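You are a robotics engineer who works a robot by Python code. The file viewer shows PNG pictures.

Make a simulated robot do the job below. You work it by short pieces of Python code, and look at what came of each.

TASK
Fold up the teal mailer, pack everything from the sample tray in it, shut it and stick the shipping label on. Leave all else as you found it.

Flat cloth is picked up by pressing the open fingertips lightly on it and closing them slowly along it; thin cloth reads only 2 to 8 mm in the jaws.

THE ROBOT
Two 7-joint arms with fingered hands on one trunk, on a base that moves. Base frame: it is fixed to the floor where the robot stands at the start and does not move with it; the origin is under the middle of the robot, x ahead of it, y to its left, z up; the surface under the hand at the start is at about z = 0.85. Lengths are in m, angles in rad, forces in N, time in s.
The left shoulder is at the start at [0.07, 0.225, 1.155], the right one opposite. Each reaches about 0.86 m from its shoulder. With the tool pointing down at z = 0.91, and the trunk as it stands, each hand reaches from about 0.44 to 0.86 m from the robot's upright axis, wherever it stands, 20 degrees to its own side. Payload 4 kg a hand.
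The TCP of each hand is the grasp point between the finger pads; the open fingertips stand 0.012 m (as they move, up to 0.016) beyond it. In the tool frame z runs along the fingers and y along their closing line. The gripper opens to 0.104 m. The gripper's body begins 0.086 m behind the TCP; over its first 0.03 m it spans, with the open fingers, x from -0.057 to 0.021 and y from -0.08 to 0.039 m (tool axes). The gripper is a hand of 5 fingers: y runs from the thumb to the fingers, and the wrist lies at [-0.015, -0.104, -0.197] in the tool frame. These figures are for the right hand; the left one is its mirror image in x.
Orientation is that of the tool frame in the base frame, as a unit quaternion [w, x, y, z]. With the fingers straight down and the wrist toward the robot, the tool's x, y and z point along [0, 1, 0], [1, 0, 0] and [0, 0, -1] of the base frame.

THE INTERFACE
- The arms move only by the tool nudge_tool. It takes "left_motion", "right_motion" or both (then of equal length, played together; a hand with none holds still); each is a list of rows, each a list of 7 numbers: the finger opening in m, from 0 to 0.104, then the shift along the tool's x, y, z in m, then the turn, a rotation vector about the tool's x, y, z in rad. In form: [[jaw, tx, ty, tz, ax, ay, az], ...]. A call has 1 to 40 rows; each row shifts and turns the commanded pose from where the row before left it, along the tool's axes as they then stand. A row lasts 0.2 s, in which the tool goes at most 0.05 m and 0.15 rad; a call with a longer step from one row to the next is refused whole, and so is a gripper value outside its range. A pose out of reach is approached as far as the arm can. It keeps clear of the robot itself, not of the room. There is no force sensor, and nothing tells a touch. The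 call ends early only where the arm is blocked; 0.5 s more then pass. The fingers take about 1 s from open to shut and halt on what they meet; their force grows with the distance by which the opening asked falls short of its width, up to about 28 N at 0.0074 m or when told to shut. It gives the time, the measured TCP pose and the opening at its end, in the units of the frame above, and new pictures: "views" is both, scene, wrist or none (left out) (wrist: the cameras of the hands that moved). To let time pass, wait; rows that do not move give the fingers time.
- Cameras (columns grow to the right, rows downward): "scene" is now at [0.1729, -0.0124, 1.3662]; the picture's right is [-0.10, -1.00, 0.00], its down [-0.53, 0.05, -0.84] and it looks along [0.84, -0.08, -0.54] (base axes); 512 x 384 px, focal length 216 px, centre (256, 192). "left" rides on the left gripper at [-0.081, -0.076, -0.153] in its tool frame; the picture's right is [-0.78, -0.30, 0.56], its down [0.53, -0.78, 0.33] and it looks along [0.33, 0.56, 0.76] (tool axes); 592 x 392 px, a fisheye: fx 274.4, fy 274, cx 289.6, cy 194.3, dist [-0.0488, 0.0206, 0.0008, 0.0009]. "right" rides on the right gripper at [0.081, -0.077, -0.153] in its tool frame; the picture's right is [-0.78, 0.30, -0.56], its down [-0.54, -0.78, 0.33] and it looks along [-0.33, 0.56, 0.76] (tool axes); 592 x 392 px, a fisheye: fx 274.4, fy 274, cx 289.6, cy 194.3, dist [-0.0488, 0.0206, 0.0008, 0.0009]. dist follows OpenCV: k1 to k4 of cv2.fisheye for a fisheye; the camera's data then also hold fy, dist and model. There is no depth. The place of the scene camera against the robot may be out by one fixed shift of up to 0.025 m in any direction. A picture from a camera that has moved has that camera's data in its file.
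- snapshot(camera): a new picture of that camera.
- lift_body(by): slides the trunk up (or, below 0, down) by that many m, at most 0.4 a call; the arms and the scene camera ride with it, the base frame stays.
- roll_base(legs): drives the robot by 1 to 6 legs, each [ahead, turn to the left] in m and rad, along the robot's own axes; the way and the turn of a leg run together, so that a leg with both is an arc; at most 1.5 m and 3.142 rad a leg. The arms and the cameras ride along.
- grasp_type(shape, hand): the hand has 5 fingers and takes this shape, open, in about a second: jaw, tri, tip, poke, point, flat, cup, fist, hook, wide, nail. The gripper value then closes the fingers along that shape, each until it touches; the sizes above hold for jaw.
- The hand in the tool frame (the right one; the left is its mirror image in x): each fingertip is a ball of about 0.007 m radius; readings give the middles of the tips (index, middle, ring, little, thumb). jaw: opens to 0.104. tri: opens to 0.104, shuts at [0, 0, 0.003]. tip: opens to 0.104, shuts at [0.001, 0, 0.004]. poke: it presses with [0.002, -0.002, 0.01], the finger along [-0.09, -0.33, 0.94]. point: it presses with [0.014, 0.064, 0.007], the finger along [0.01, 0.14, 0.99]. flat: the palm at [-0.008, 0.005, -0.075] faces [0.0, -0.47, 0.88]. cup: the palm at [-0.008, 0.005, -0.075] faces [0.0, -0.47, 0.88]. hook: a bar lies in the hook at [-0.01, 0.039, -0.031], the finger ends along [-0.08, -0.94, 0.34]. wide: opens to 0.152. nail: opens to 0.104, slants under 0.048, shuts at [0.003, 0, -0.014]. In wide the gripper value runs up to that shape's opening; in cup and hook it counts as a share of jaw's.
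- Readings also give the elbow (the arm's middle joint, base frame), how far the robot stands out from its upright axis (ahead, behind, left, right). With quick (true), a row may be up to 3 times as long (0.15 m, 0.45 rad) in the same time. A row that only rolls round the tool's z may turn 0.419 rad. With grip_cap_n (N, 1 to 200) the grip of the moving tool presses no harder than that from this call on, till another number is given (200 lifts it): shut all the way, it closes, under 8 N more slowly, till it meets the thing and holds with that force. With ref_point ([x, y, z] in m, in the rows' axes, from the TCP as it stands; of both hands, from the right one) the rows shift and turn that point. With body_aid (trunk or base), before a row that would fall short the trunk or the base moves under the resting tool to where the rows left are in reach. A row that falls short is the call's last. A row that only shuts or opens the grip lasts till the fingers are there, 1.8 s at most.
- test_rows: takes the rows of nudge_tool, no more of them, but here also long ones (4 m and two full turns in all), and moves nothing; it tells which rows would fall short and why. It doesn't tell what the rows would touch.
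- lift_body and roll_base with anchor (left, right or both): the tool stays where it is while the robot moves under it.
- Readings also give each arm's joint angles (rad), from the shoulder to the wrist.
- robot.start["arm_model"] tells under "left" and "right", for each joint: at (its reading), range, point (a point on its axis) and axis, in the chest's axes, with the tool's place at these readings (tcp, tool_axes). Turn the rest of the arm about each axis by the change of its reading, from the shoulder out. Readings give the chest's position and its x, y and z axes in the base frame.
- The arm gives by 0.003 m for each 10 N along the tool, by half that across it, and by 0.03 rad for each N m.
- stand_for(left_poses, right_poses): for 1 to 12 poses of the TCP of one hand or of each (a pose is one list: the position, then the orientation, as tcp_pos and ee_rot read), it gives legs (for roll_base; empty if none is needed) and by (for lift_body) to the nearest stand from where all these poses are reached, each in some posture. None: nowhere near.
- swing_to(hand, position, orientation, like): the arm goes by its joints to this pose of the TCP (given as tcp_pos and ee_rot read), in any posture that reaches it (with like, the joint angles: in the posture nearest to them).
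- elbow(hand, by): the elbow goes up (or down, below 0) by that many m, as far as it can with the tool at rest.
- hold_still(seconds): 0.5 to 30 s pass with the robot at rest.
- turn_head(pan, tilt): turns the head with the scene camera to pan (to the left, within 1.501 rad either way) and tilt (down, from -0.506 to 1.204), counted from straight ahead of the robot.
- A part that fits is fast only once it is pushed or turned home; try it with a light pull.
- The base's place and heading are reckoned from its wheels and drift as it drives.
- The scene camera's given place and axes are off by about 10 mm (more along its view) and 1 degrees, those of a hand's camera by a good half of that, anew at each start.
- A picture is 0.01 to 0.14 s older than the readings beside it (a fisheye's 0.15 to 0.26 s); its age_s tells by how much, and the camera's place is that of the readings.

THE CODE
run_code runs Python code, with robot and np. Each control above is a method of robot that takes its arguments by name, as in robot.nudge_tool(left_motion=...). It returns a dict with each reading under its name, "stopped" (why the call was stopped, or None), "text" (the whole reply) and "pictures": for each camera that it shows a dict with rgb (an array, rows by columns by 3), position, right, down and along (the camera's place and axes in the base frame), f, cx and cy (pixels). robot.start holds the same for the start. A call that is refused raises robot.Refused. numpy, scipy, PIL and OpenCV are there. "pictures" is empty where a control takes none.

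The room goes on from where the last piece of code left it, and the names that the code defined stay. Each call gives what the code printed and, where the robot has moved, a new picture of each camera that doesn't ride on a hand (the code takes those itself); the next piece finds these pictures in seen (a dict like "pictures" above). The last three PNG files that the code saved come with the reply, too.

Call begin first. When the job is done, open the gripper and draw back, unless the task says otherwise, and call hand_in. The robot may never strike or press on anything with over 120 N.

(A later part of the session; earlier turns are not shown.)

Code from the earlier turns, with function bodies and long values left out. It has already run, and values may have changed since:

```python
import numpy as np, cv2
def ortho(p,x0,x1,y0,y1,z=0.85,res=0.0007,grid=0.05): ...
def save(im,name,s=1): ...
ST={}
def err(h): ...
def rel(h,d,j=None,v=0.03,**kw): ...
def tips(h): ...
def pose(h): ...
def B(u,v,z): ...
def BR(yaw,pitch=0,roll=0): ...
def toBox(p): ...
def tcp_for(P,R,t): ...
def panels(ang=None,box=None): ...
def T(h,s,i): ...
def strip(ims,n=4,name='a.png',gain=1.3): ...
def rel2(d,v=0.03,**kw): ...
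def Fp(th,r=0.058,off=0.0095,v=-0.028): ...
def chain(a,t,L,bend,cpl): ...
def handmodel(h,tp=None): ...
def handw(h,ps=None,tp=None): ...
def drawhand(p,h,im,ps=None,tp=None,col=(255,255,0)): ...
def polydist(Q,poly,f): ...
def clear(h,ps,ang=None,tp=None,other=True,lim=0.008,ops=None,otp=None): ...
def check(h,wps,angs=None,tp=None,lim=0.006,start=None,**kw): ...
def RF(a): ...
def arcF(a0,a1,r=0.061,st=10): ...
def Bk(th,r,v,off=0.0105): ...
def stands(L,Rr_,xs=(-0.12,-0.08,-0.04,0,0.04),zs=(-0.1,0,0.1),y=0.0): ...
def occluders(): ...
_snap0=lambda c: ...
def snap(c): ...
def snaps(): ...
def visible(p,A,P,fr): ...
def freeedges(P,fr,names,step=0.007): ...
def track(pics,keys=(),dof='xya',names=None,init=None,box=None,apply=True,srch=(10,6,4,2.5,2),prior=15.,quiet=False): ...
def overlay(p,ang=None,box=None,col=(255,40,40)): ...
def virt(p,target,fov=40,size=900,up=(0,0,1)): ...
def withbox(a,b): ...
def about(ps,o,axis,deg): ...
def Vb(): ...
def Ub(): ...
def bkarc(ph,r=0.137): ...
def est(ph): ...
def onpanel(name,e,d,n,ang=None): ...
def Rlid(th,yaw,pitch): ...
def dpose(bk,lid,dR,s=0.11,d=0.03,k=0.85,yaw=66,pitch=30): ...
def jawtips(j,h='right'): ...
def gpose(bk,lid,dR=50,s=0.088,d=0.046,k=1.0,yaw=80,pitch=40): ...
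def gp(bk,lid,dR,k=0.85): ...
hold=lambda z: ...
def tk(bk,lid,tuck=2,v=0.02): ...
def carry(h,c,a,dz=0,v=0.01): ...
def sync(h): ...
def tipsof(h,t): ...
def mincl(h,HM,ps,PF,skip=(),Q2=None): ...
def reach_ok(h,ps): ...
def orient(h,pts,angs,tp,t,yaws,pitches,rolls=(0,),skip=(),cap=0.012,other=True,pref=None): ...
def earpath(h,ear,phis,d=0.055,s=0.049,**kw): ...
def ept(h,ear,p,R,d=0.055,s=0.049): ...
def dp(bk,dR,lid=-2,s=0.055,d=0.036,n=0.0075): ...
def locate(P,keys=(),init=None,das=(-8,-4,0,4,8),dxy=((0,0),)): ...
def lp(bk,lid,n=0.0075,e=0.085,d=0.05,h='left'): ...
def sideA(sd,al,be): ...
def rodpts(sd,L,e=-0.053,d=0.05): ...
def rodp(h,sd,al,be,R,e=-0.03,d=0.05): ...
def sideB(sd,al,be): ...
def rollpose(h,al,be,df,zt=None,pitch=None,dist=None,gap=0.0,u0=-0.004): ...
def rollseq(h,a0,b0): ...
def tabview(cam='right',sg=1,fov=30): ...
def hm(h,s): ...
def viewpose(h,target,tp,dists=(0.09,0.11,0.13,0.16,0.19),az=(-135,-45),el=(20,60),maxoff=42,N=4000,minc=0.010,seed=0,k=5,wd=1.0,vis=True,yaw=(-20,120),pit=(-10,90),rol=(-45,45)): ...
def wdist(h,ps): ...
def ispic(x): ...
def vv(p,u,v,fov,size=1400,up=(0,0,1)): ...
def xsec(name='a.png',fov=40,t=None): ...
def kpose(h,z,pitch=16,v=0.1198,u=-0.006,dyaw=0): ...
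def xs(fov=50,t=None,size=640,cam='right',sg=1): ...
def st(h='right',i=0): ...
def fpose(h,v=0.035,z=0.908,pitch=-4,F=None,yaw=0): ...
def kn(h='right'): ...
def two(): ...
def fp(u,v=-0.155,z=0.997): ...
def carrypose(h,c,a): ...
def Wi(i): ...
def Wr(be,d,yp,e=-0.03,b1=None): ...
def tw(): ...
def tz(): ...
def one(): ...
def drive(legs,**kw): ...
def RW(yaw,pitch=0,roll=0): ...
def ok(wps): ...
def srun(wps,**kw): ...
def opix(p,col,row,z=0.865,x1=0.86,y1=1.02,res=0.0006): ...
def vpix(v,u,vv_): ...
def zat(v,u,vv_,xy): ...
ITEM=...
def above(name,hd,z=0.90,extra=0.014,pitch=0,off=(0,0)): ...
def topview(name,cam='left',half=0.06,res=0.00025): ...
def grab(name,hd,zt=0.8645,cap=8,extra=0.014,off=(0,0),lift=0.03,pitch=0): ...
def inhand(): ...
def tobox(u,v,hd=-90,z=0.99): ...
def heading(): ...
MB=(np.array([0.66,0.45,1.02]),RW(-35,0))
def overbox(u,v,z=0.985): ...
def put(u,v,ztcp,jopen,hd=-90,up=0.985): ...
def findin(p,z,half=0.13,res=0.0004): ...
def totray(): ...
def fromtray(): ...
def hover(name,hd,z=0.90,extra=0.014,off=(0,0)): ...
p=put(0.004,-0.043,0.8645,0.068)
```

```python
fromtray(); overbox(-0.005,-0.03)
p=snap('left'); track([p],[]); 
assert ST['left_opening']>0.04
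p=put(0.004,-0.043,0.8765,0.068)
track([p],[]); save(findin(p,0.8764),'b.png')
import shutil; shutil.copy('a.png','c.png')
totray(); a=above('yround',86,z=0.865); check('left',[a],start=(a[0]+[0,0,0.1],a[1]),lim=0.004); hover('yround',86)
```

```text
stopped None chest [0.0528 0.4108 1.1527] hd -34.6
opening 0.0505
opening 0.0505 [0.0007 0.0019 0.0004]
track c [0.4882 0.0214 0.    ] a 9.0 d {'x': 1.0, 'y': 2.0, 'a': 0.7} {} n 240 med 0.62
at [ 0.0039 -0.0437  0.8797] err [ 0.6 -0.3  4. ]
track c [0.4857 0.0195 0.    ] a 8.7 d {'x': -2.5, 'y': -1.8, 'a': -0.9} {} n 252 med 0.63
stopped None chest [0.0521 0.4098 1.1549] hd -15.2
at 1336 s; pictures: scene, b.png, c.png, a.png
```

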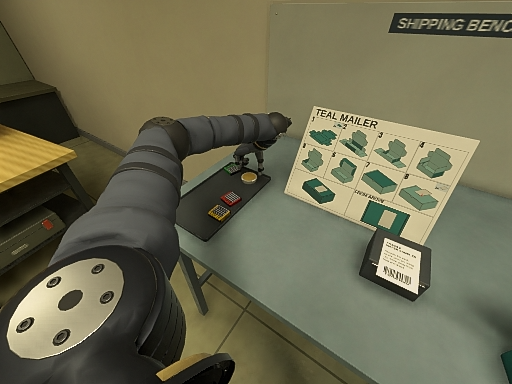

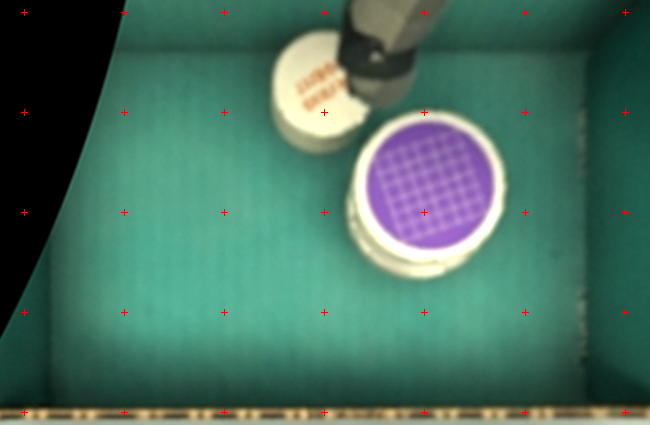

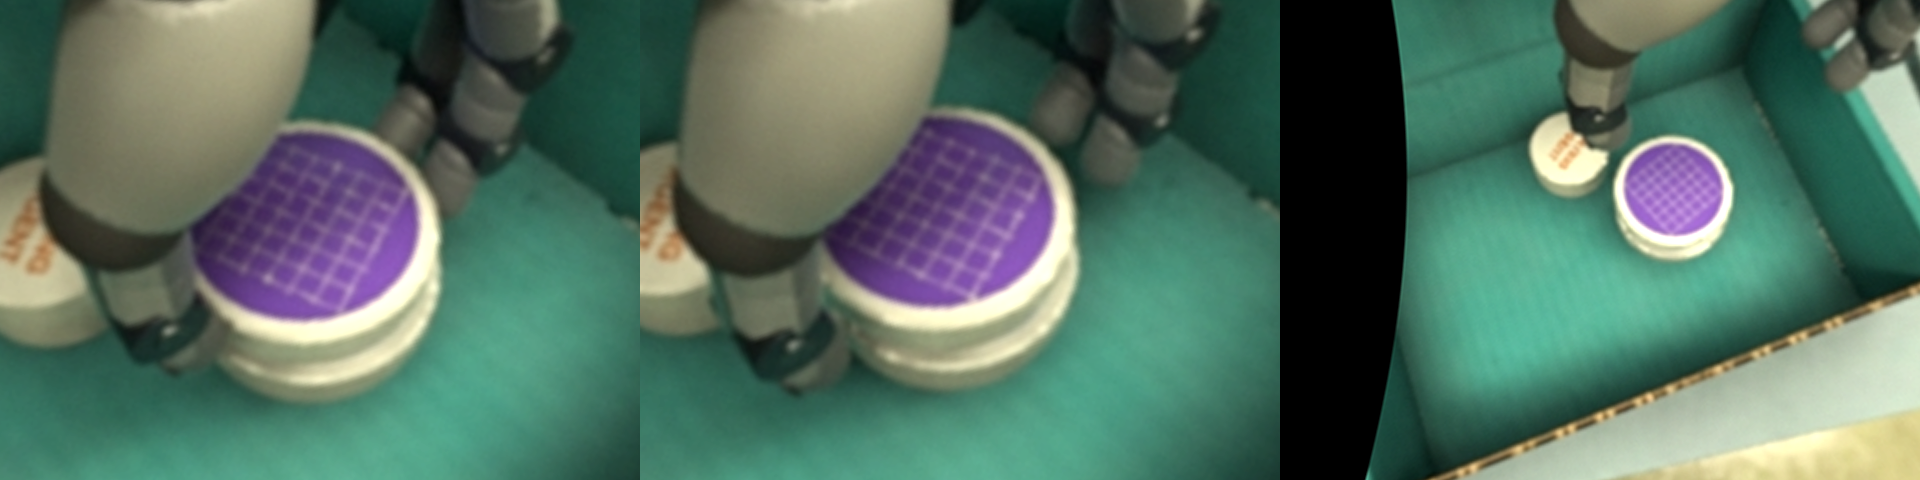

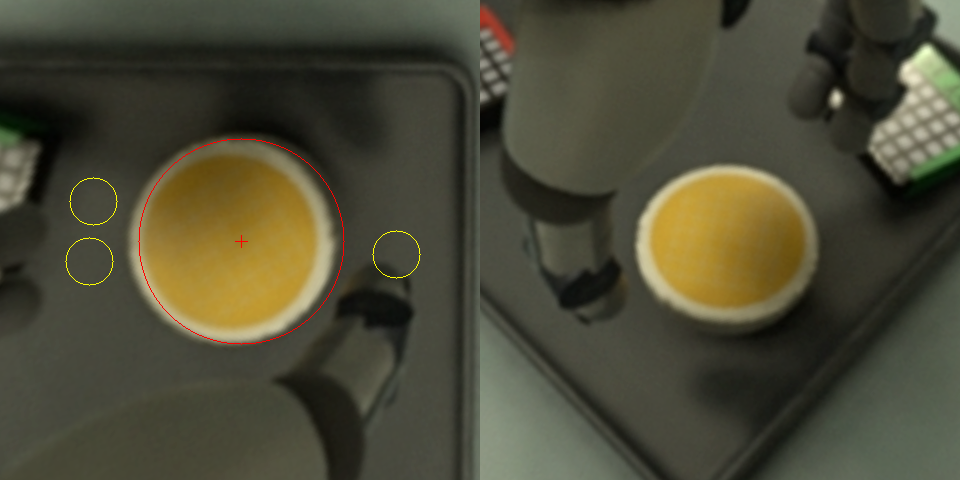

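```python
grab('yround',86,zt=0.8635,off=(0.0003,0.0028))
strip([inhand(),virt(snap('scene'),pose('left')[0],25,640)['rgb']],2,gain=1.2)
```

```text
tips z [0.865  0.8651 0.8661]
opening 0.0516 0.0514 [[-0.009, 0.0308, 0.0043], [0.0093, 0.033, 0.0041], [-0.0002, -0.0352, 0.0031]]
at 1342 s; pictures: scene, a.png
```

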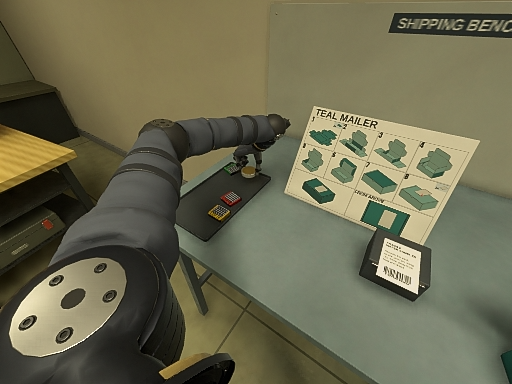

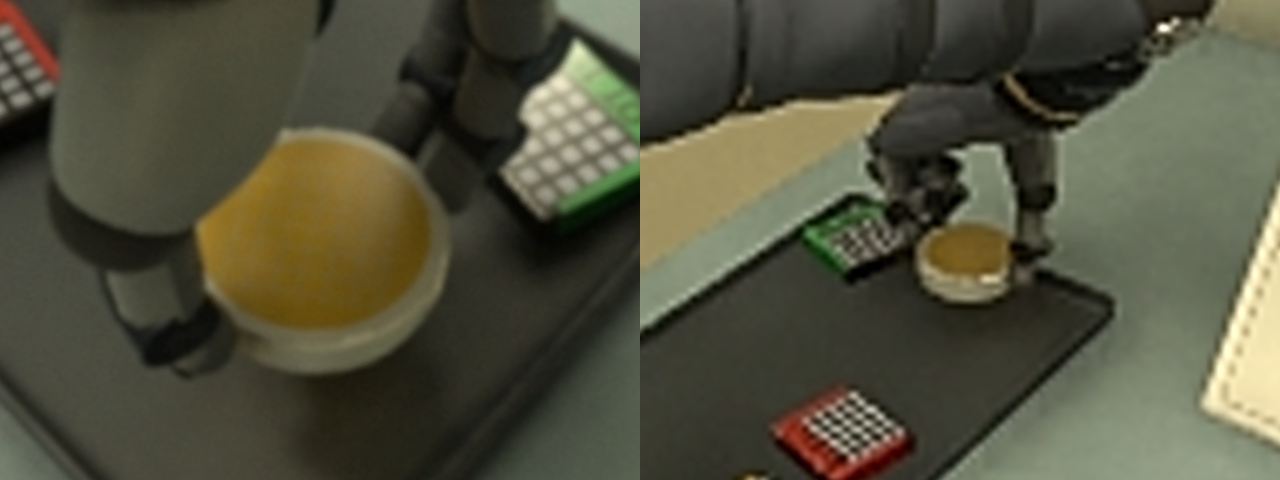

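```python
fromtray(); overbox(-0.005,-0.03)
p=snap('left'); track([p],[]); 
assert ST['left_opening']>0.04
p=put(0.004,-0.043,0.8948,0.068)
track([p],[]); save(findin(p,0.895),'b.png')
shutil.copy('a.png','c.png')
totray(); hover('red',-12,extra=0.010)
```

```text
stopped None chest [0.0506 0.4108 1.1576] hd -34.7
opening 0.0514
opening 0.0514 [-0.0016 -0.0002 -0.0022]
track c [0.4885 0.021  0.    ] a 8.8 d {'x': 2.9, 'y': 1.5, 'a': 0.5} {} n 221 med 0.45
at [ 0.0031 -0.045   0.8946] err [ 0.2 -2.2 -0.7]
track c [0.4872 0.0201 0.    ] a 8.6 d {'x': -1.3, 'y': -0.9, 'a': -0.7} {} n 253 med 0.63
stopped None chest [0.0524 0.4112 1.1542] hd -15.4
at 1371 s; pictures: scene, b.png, c.png, a.png
```

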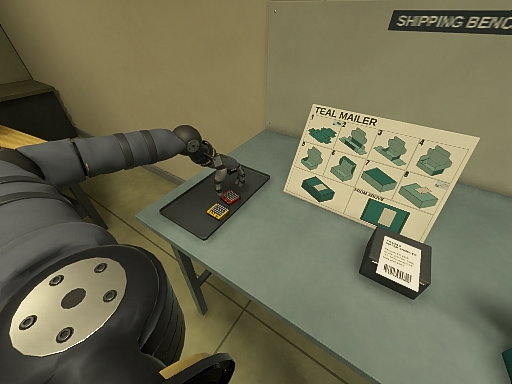

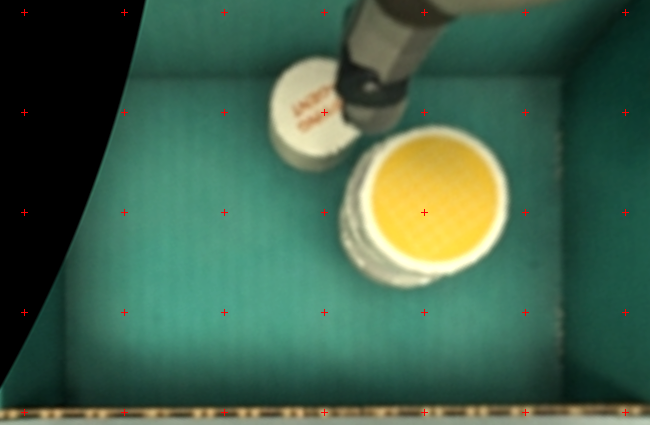

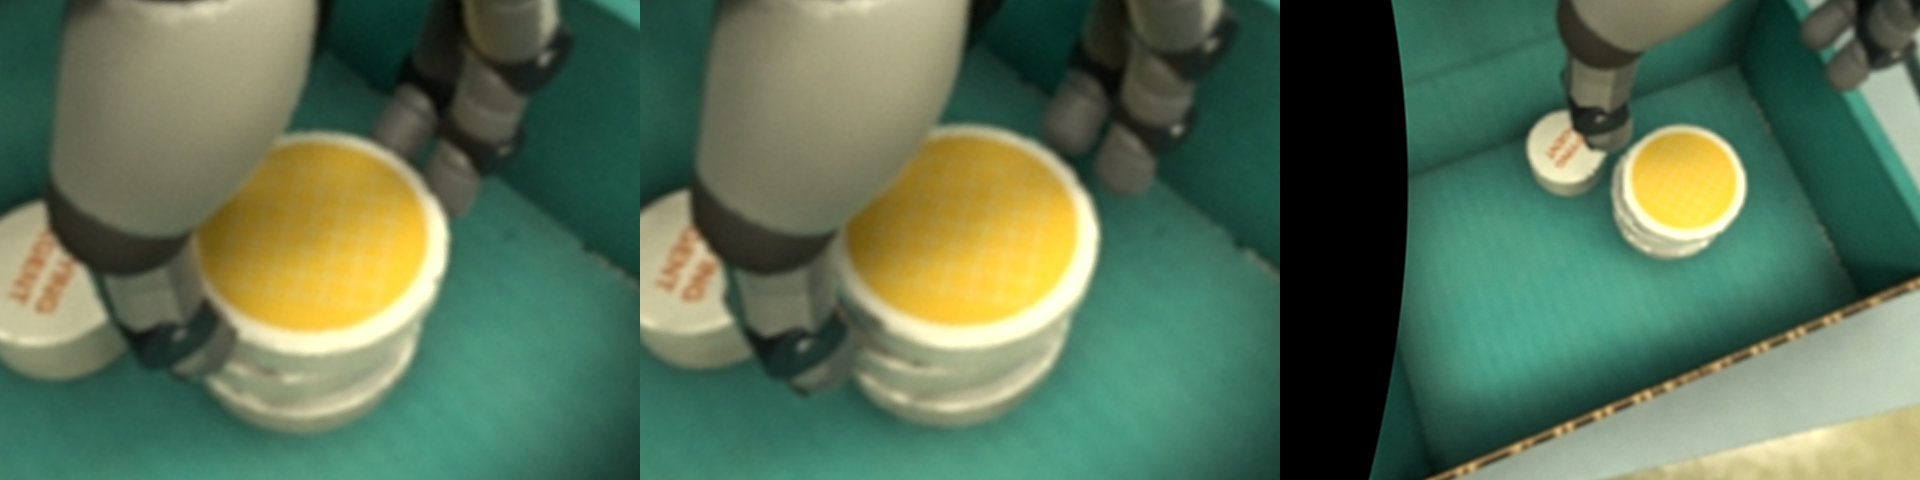

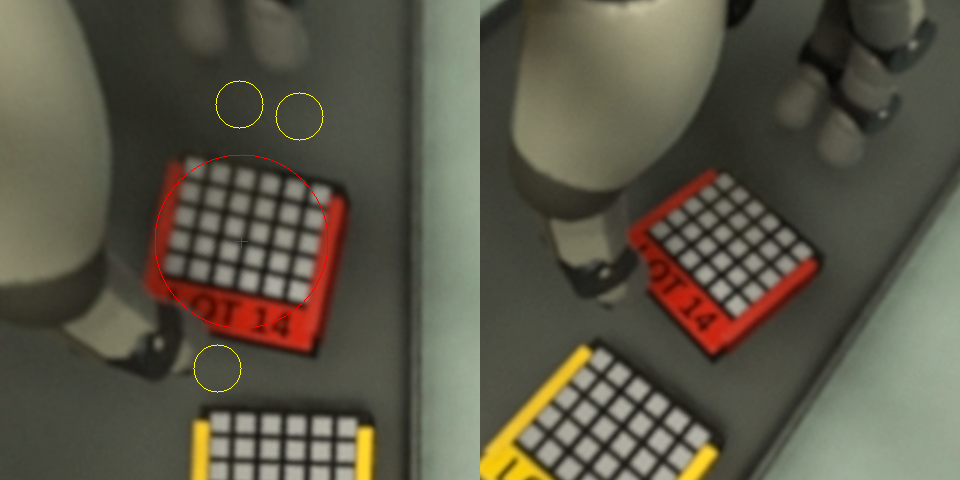

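```python
grab('red',-12,zt=0.8625,extra=0.010,off=(-0.0006,-0.002))
strip([inhand(),virt(snap('scene'),pose('left')[0],25,640)['rgb']],2,gain=1.2)
```

```text
tips z [0.8619 0.8628 0.8641]
opening 0.0451 0.0451 [[-0.0093, 0.0275, 0.0037], [0.0077, 0.0295, 0.0037], [0.0001, -0.0327, 0.0026]]
at 1377 s; pictures: scene, a.png
```

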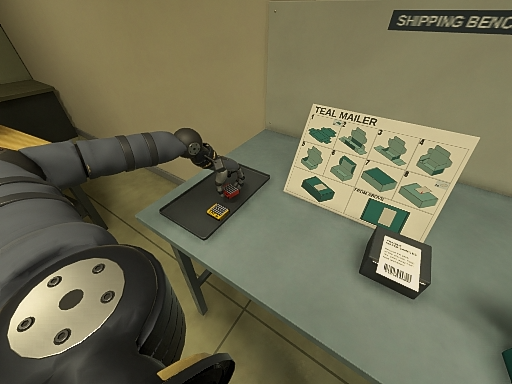

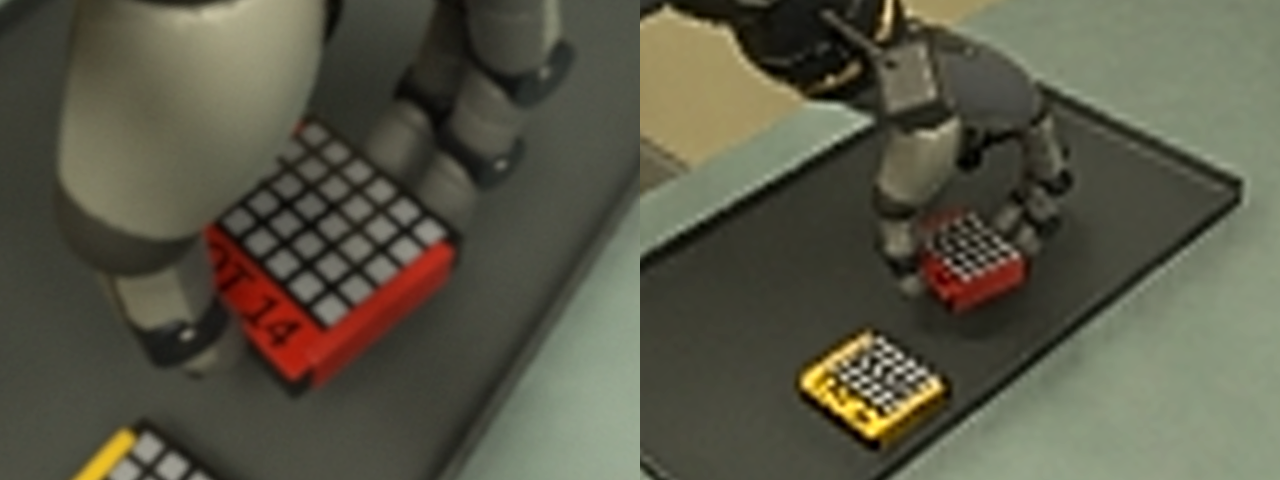

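```python
CYL=[(0.006,-0.043,0.032,0.897),(0.0535,-0.002,0.0215,0.871)]
def tritips(j,h='left'):
    t=np.array([[-0.009,j/2+0.0075,0.004],[0.0086,j/2+0.0075,0.004],[0.025,-0.006,-0.055],[0.0366,-0.008,-0.062],[0,-j/2-0.0075,0.003]])
    if h=='right': t[:,0]*=-1
    return t
def boxclear(ps,tp):
    Q,r,nm=handw('left',ps,tp); q=np.array([toBox(x) for x in Q]); out={}
    for i,(u,v,rr,zt) in enumerate(CYL):
        d=np.hypot(np.maximum(np.hypot(q[:,0]-u,q[:,1]-v)-rr,0),np.maximum(q[:,2]-zt,0))-r; out['cyl%d'%i]=(round(d.min()*1e3),str(nm[d.argmin()]))
    m,who=mincl('left',handmodel('left',tp),ps,panels(),[(a,b) for a in('base','table') for b in('idx3','mid3','th3','idx2','mid2')]); out['box']=(round(m*1e3),who); return out
for hd,u,v in ((-90,0.0,0.046),(-90,-0.005,0.052),(-110,0.0,0.048),(-120,0.0,0.048),(-60,-0.005,0.052),(0,0.0,0.05),(-15,0.0,0.05)):
    ps=(np.array(B(u,v,0.864)),BR(hd,0)); print(hd,u,v,boxclear(ps,tritips(0.058)))
```

```text
-90 0.0 0.046 {'cyl0': (-8, 'mid2'), 'cyl1': (15, 'mid2'), 'box': (6, 'eFL:th1')}
-90 -0.005 0.052 {'cyl0': (-5, 'mid1'), 'cyl1': (20, 'mid2'), 'box': (0, 'eFL:th1')}
-110 0.0 0.048 {'cyl0': (-4, 'mid1'), 'cyl1': (20, 'ring1'), 'box': (5, 'dL:wrist')}
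-120 0.0 0.048 {'cyl0': (3, 'mid1'), 'cyl1': (21, 'ring1'), 'box': (-10, 'dL:wrist')}
-60 -0.005 0.052 {'cyl0': (8, 'idx1'), 'cyl1': (-2, 'mid2'), 'box': (9, 'iL:th1')}
0 0.0 0.05 {'cyl0': (50, 'idx3'), 'cyl1': (14, 'idx2'), 'box': (9, 'iL:palm')}
-15 0.0 0.05 {'cyl0': (40, 'idx3'), 'cyl1': (3, 'idx2'), 'box': (9, 'Bk:mid1')}
at 1377 s; pictures: none, as the robot has not moved
```

```python
fromtray()
def overbox2(u,v,hd=-5,z=0.985):
    w=[(np.array([0.53,0.30,1.03]),RW(-40,0)),(np.array(B(u-0.03,v+0.07,z+0.03)),BR(-25,0)),(np.array(B(u,v,z)),BR(hd,0))]
    check('left',w,lim=0.008); print([wdist('left',x)[0] for x in w]); ok({'left':w+[(np.array(B(u,v,0.863)),BR(hd,0))]})
    srun({'left':w},v=0.025,w=0.1,quiet=True); print('opening',ST['left_opening'],err('left')[0])
overbox2(-0.003,0.045)
p=snap('left'); track([p],[]); save(np.hstack([overlay(virt(p,np.array(B(0,0,0.88)),75,640)),inhand()]),'a.png')
```

```text
stopped None chest [0.0521 0.4113 1.1489] hd -34.5
opening 0.0454
 wp 1 {'dL:mid1': 3, 'dL:mid2': 4}
[0.296, 0.403, 0.504]
opening 0.0452 [-0.0005  0.      0.0011]
track c [0.4892 0.0203 0.    ] a 8.7 d {'x': 1.9, 'y': 0.2, 'a': 0.1} {} n 352 med 0.46
at 1388 s; pictures: scene, a.png
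```

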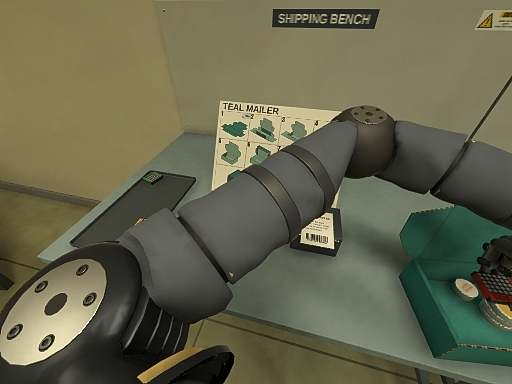

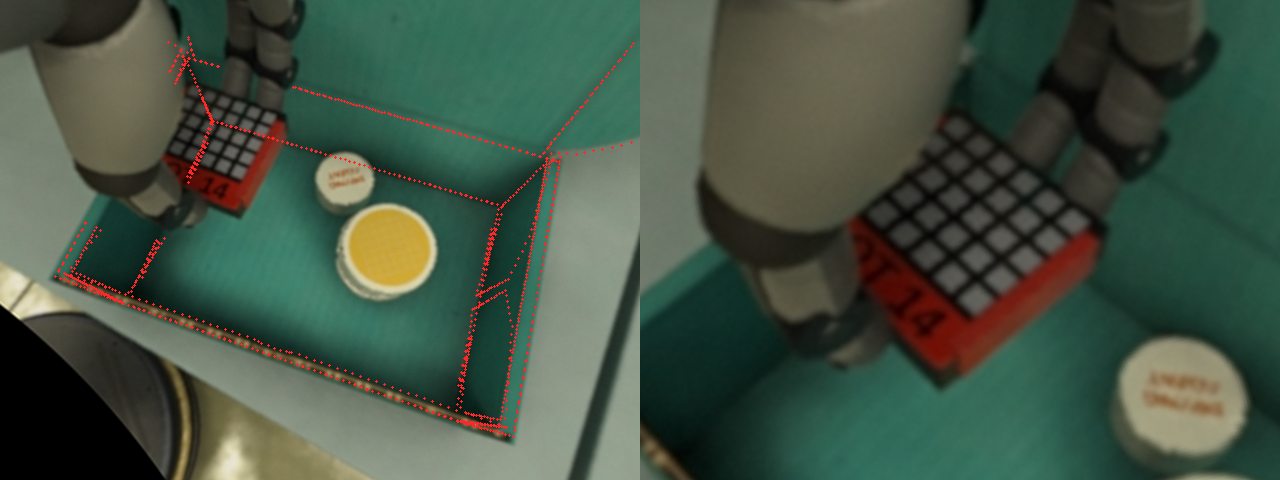

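```python
p=put(0.002,0.048,0.864,0.060,hd=-3)
track([p],[]); save(findin(p,0.8645),'b.png'); shutil.copy('a.png','c.png')
M3=(np.array([0.485,0.24,1.03]),RW(-50,0))
def totray():
    w=[(np.array(B(-0.04,0.10,1.015)),BR(-30,0)),M3,(np.array([0.56,0.33,1.02]),RW(-45,0)),MB]; check('left',w,lim=0.012); srun({'left':w},v=0.03,w=0.12,quiet=True)
    drive([[0,np.radians(-15-heading())]])
def overbox2(u,v,hd=-5,z=0.985):
    w=[(np.array([0.56,0.33,1.02]),RW(-45,0)),M3,(np.array(B(-0.04,0.10,1.015)),BR(-30,0)),(np.array(B(u,v,z)),BR(hd,0))]
    check('left',w,lim=0.012); srun({'left':w},v=0.025,w=0.1,quiet=True); print('opening',ST['left_opening'],err('left')[0])
totray(); hover('ypack',-2,extra=0.014)
```

```text
wp 2 {'base:idx3': 1, 'base:mid3': 1, 'base:th3': 1, 'table:idx3': 3, 'table:th3': 3}
at [0.0021 0.0471 0.8641] err [-0.4 -0.6 -0.9]
track c [0.4899 0.0205 0.    ] a 8.7 d {'x': 0.7, 'y': 0.2, 'a': 0.1} {} n 358 med 0.42
 wp 2 {'dL:mid2': 11}
stopped None chest [0.0516 0.4089 1.1553] hd -14.9
at 1406 s; pictures: scene, b.png, c.png, a.png
```

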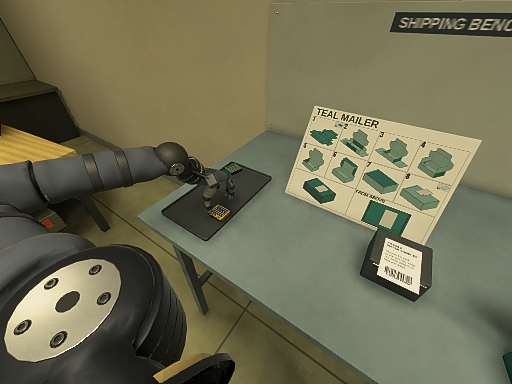

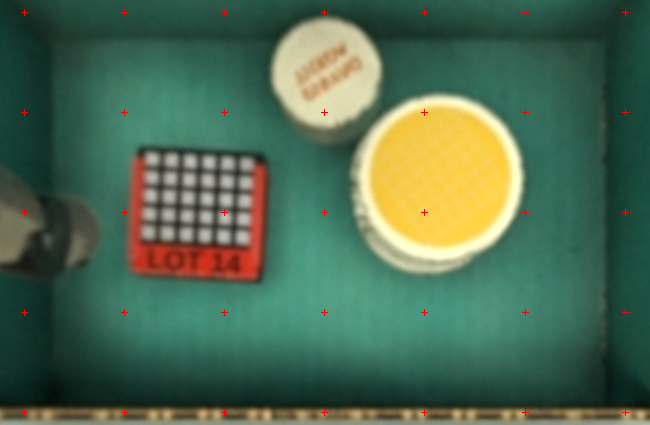

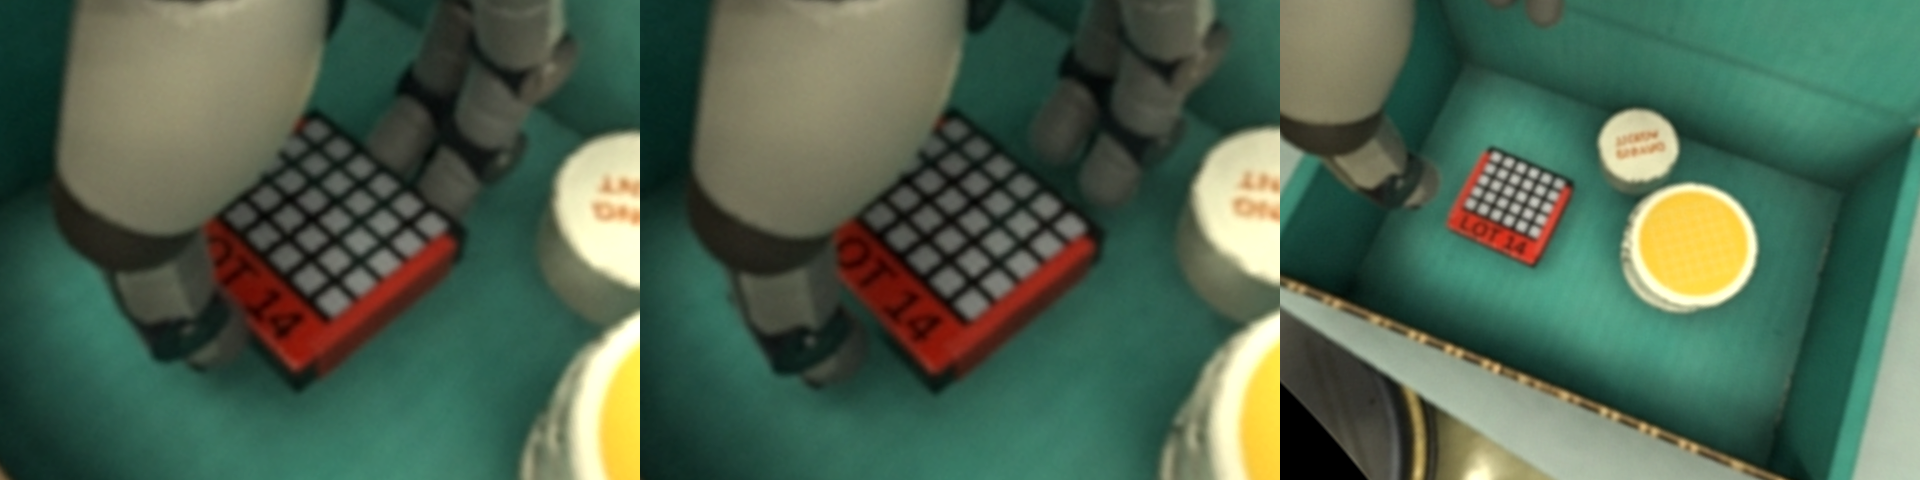

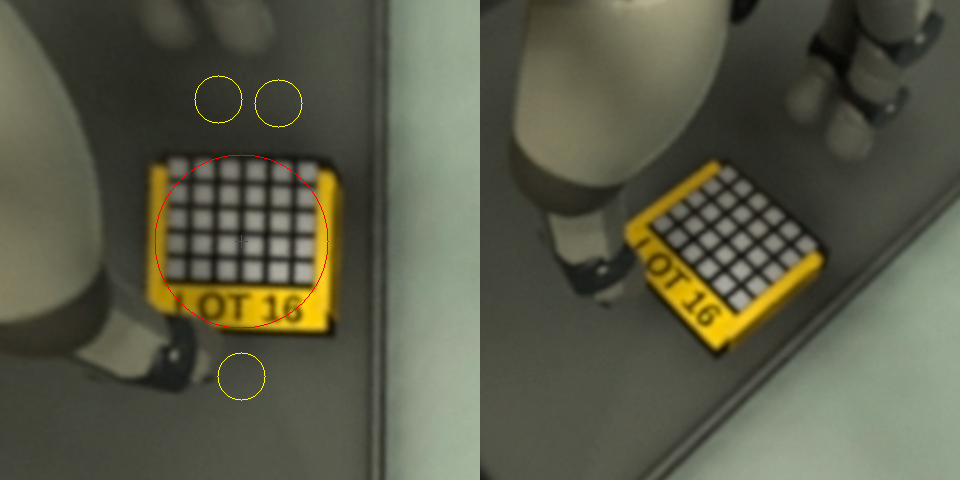

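```python
grab('ypack',-2,zt=0.8625,extra=0.014,off=(-0.0012,0.0))
strip([inhand(),virt(snap('scene'),pose('left')[0],25,640)['rgb']],2,gain=1.2)
```

```text
tips z [0.8641 0.8633 0.8641]
opening 0.0464 0.0464 [[-0.0087, 0.0291, 0.0039], [0.0093, 0.0293, 0.0043], [-0.0001, -0.0319, 0.0026]]
at 1411 s; pictures: scene, a.png
```

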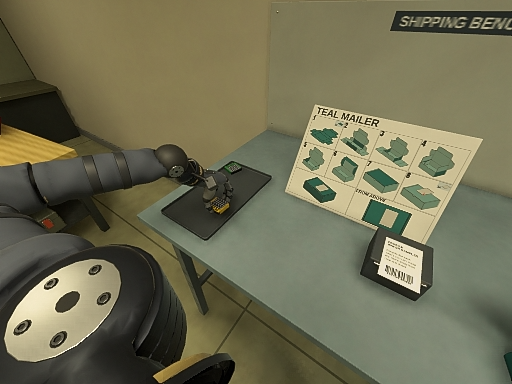

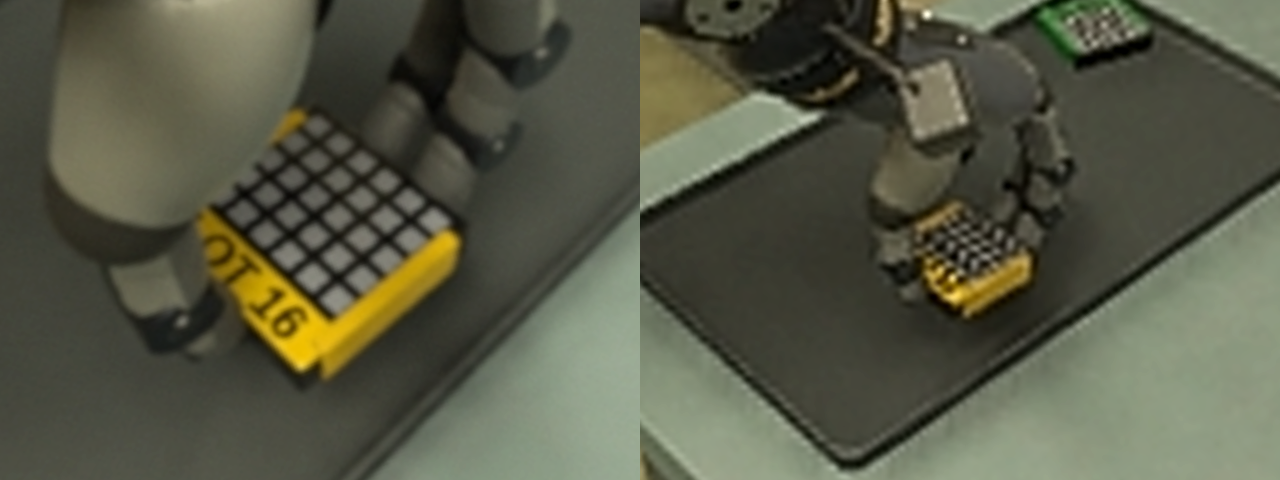

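```python
fromtray(); overbox2(-0.003,0.045)
p=snap('left'); track([p],[]); assert ST['left_opening']>0.035
p=put(0.002,0.048,0.8775,0.060,hd=-3)
track([p],[]); save(findin(p,0.878),'b.png'); shutil.copy('a.png','c.png')
totray()
w=[(np.array([0.66,0.85,1.0]),RW(25,0)),(np.array([0.735,0.955,0.925]),RW(50,0),0.09)]; srun({'left':w},v=0.025,w=0.1)
p=snap('left'); save(cv2.convertScaleAbs(ortho(p,0.68,0.80,0.89,1.01,0.8675,0.00015,grid=0.01),alpha=1.6),'a.png')
```

```text
stopped None chest [0.0522 0.4092 1.1559] hd -34.7
opening 0.0451
opening 0.0451 [ 0.0003  0.0018 -0.0009]
track c [0.4897 0.021  0.    ] a 8.9 d {'x': -0.1, 'y': 0.5, 'a': 0.7} {} n 344 med 0.44
at [0.0016 0.0487 0.8786] err [-0.7  1.7  1.3]
track c [0.4881 0.0212 0.    ] a 9.0 d {'x': -1.6, 'y': 0.2, 'a': 0.2} {} n 372 med 0.47
 wp 2 {'dL:mid2': 9, 'dL:mid1': 10, 'dL:mid3': 11}
stopped None chest [0.0515 0.4098 1.16  ] hd -15.1
left at [0.7371 0.9562 0.9267] err mm [2.1 1.2 1.7] deg [ 0.  -0.3 -0.2] open 0.0901
at 1441 s; pictures: scene, b.png, c.png, a.png
```

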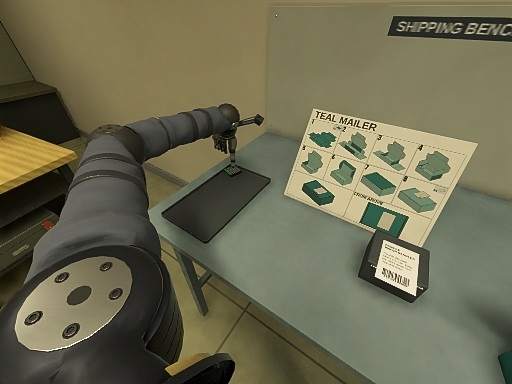

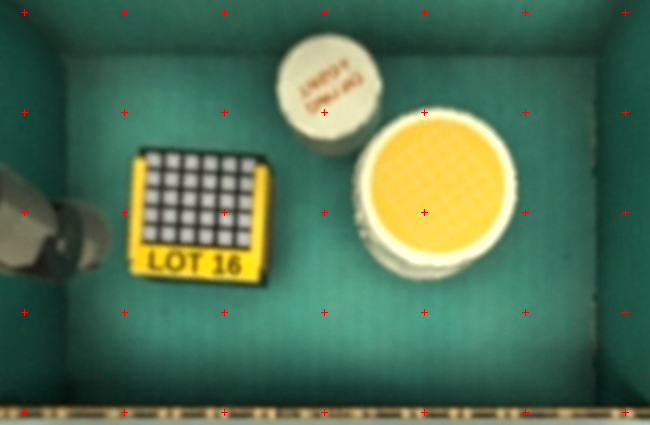

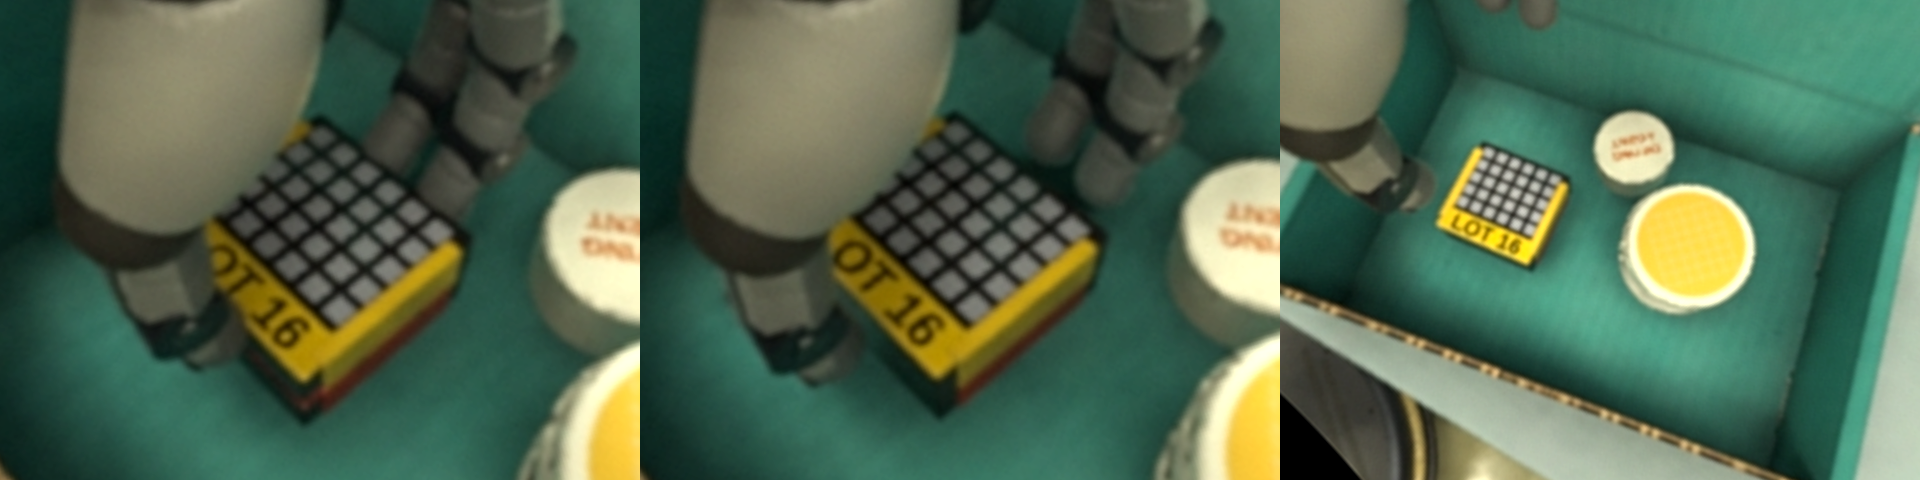

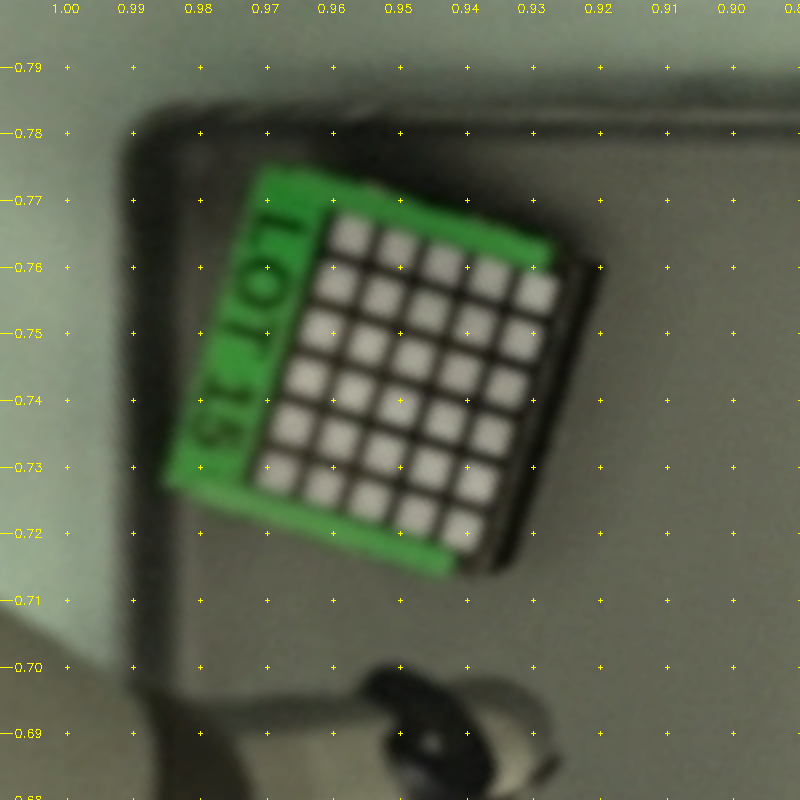

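```python
R=RW(-12,0); mt=np.array(ST['left_fingertips'])[1]; print(mt)
pm=np.array([0.7728,0.930,0.8655])
srun({'left':[(tcp_for(pm+[0,0,0.025],R,mt),R)]},v=0.012); print(tips('left')[[0,1,4]])
p=snap('left'); im=cv2.convertScaleAbs(ortho(p,0.66,0.80,0.88,1.02,0.8675,0.00029,grid=0),alpha=1.6)
for t in tips('left')[[0,1,4]]: cv2.circle(im,(int((1.02-t[1])/0.00029),int((0.80-t[0])/0.00029)),24,(255,255,0),1)
save(im,'a.png')
```

```text
[0.0093 0.0524 0.0039]
left at [0.721  0.9337 0.8951] err mm [1.4 1.9 0.7] deg [ 0.2 -0.2 -0.2] open 0.0901
[[0.7696 0.9134 0.8906]
 [0.7742 0.9317 0.8914]
 [0.6692 0.9459 0.8921]]
at 1444 s; pictures: scene, a.png
```

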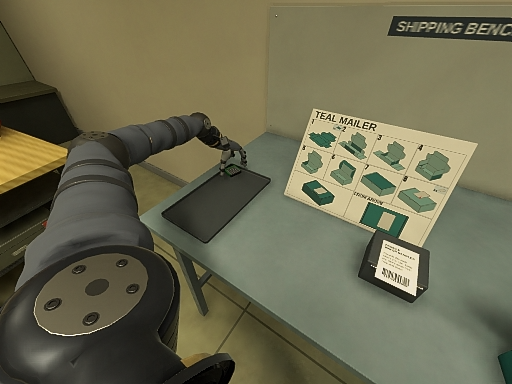

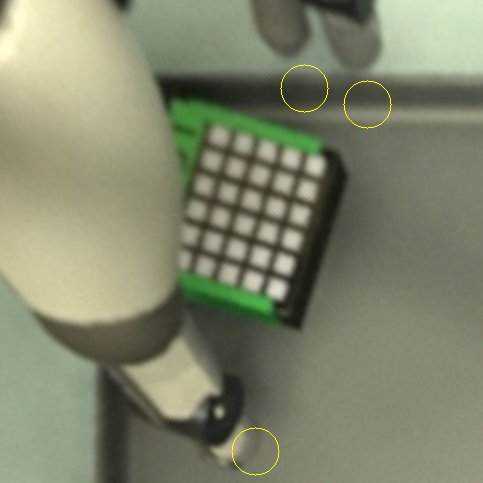

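```python
pm=np.array([0.7705,0.9295,0.8655])
srun({'left':[(tcp_for(pm+[0,0,0.012],R,mt),R),(tcp_for(pm,R,mt),R)]},v=0.004); print(tips('left')[[0,1,4]])
rel('left',[-0.017,-0.004,0],v=0.002); rel('left',[0.003,0,0.0],v=0.003,quiet=True); rel('left',[0,0,0.04],v=0.01,quiet=True)
srun({'left':[(np.array([0.73,0.955,0.925]),RW(40,0),0.09)]},v=0.02,w=0.1)
p=snap('left'); save(cv2.convertScaleAbs(ortho(p,0.68,0.80,0.89,1.01,0.867,0.00015,grid=0.01),alpha=1.6),'a.png')
```

```text
left at [0.7181 0.9331 0.8709] err mm [0.8 1.8 1.5] deg [ 0.2 -0.2 -0.2] open 0.0901
[[0.7666 0.9128 0.8664]
 [0.7713 0.9311 0.8672]
 [0.6662 0.9453 0.8679]]
left at [0.702  0.9299 0.8704] err mm [1.7 2.6 1. ] deg [ 0.2 -0.2 -0.2] open 0.0902
left at [0.7299 0.957  0.9253] err mm [-0.1  2.   0.3] deg [-0.3 -0.   0.1] open 0.0902
at 1454 s; pictures: scene, a.png
```

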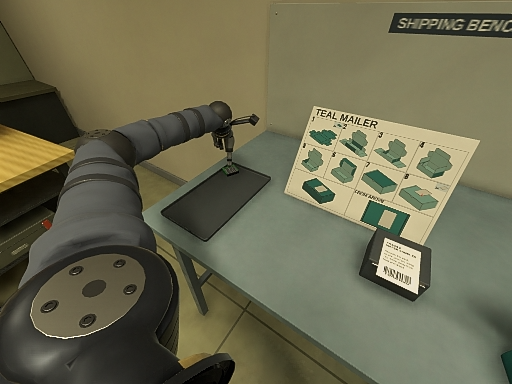

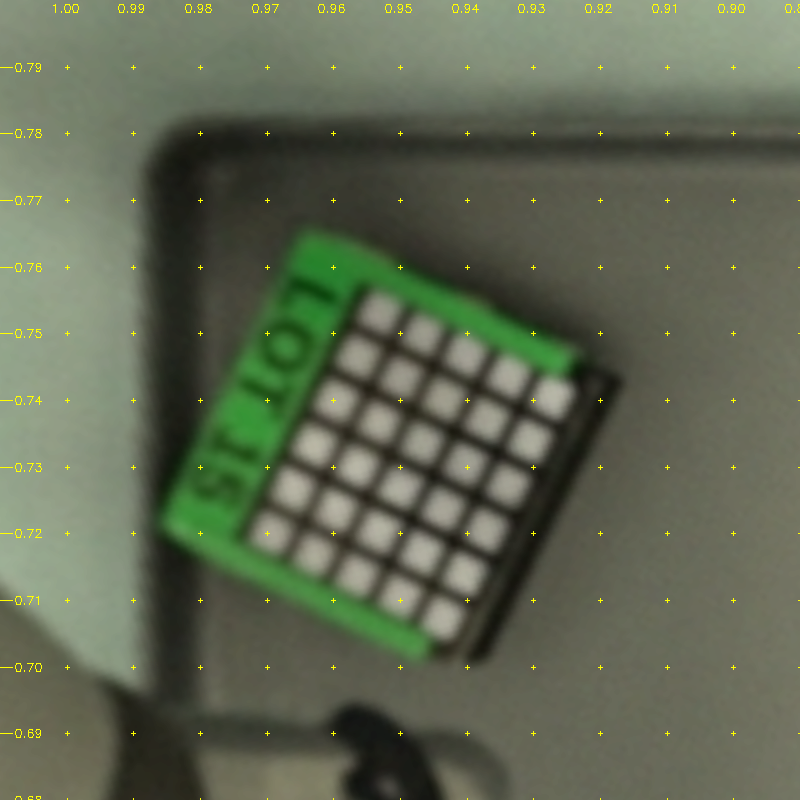

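```python
ITEM['green']=(0.7320,0.9510,0.051,0.0115)
a=above('green',-25,0.90,0.010); a2=above('green',-25,0.8625,0.010); print(wdist('left',a2)); ok({'left':[a,a2]})
srun({'left':[(a[0]+[0,0,0.02],a[1],a[2]),a]},v=0.015,w=0.1)
strip([topview('green',half=0.07,res=0.00029)[:480,:480],virt(snap('left'),np.array([0.732,0.951,0.87]),50,640)['rgb'][:,80:560]],2,gain=1.5)
```

```text
(0.62, array([ 0.466,  0.399, -0.092]))
left at [0.7344 0.9502 0.9053] err mm [ 2.4 -0.8  1.3] deg [-0.1 -0.1 -0.1] open 0.062
at 1457 s; pictures: scene, a.png
```

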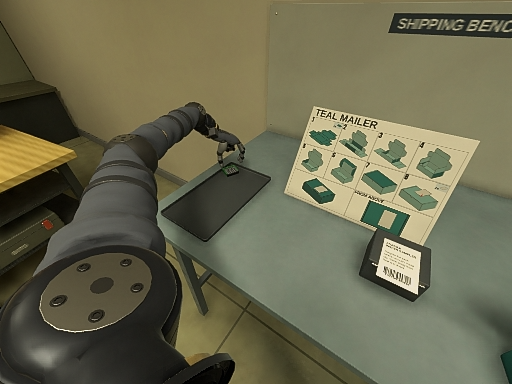

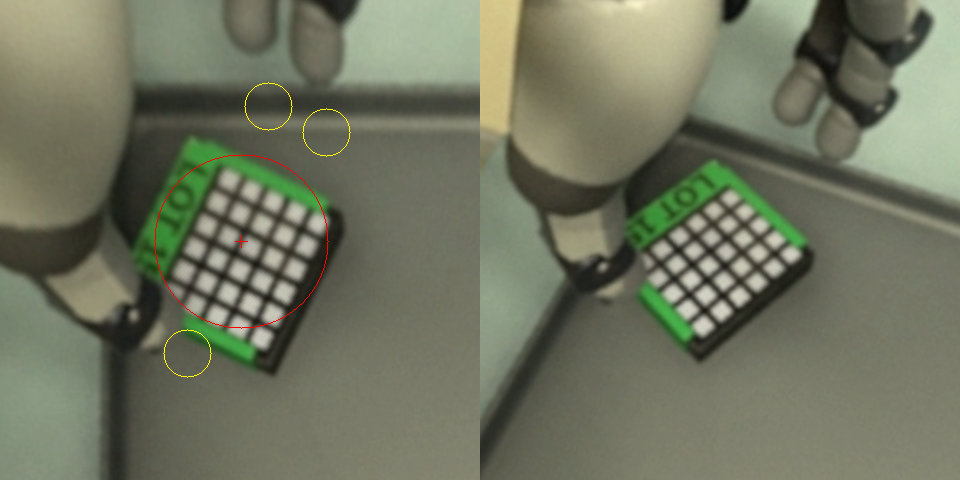

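```python
grab('green',-25,zt=0.8625,extra=0.011,off=(-0.004,0.0025))
strip([inhand(),virt(snap('scene'),pose('left')[0],25,640)['rgb']],2,gain=1.4)
```

```text
tips z [0.8635 0.8645 0.865 ]
opening 0.0462 0.0467 [[-0.0095, 0.0281, 0.0032], [0.0089, 0.0284, 0.003], [-0.0001, -0.0336, 0.0029]]
at 1463 s; pictures: scene, a.png
```

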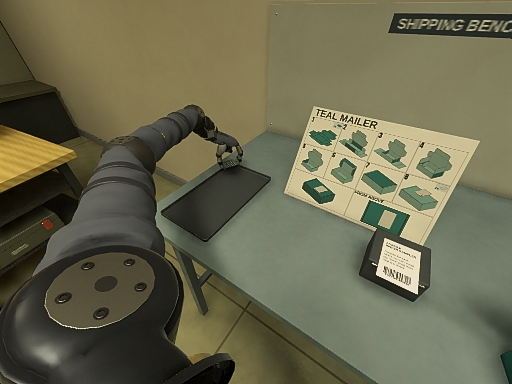

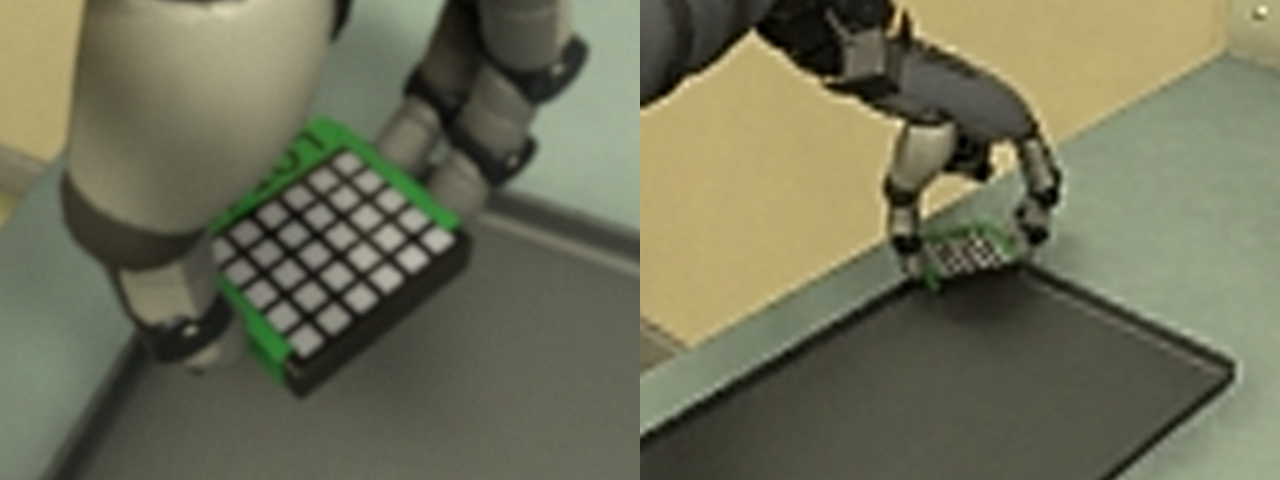

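```python
rel('left',[-0.03,-0.02,0.07],v=0.015,quiet=True)
S=snap('scene'); save(cv2.convertScaleAbs(ortho(S,0.38,0.86,0.72,1.04,0.858,0.0008),alpha=1.5),'c.png')
fromtray(); overbox2(-0.003,0.045)
p=snap('left'); track([p],[]); assert ST['left_opening']>0.035
p=put(0.002,0.048,0.8915,0.060,hd=-3)
track([p],[]); save(findin(p,0.89),'b.png')
```

```text
stopped None chest [0.0528 0.41   1.1567] hd -34.9
opening 0.0465
 wp 1 {'dL:mid1': 11, 'dL:mid2': 11}
opening 0.0468 [ 0.0005  0.0024 -0.0014]
track c [0.4895 0.021  0.    ] a 8.7 d {'x': 1.4, 'y': -0.2, 'a': -0.9} {} n 350 med 0.43
at [0.0028 0.0477 0.8919] err [0.5 0.5 0.2]
track c [0.4895 0.0205 0.    ] a 8.9 d {'x': -0.0, 'y': -0.5, 'a': 0.7} {} n 363 med 0.42
at 1483 s; pictures: scene, c.png, a.png, b.png
```

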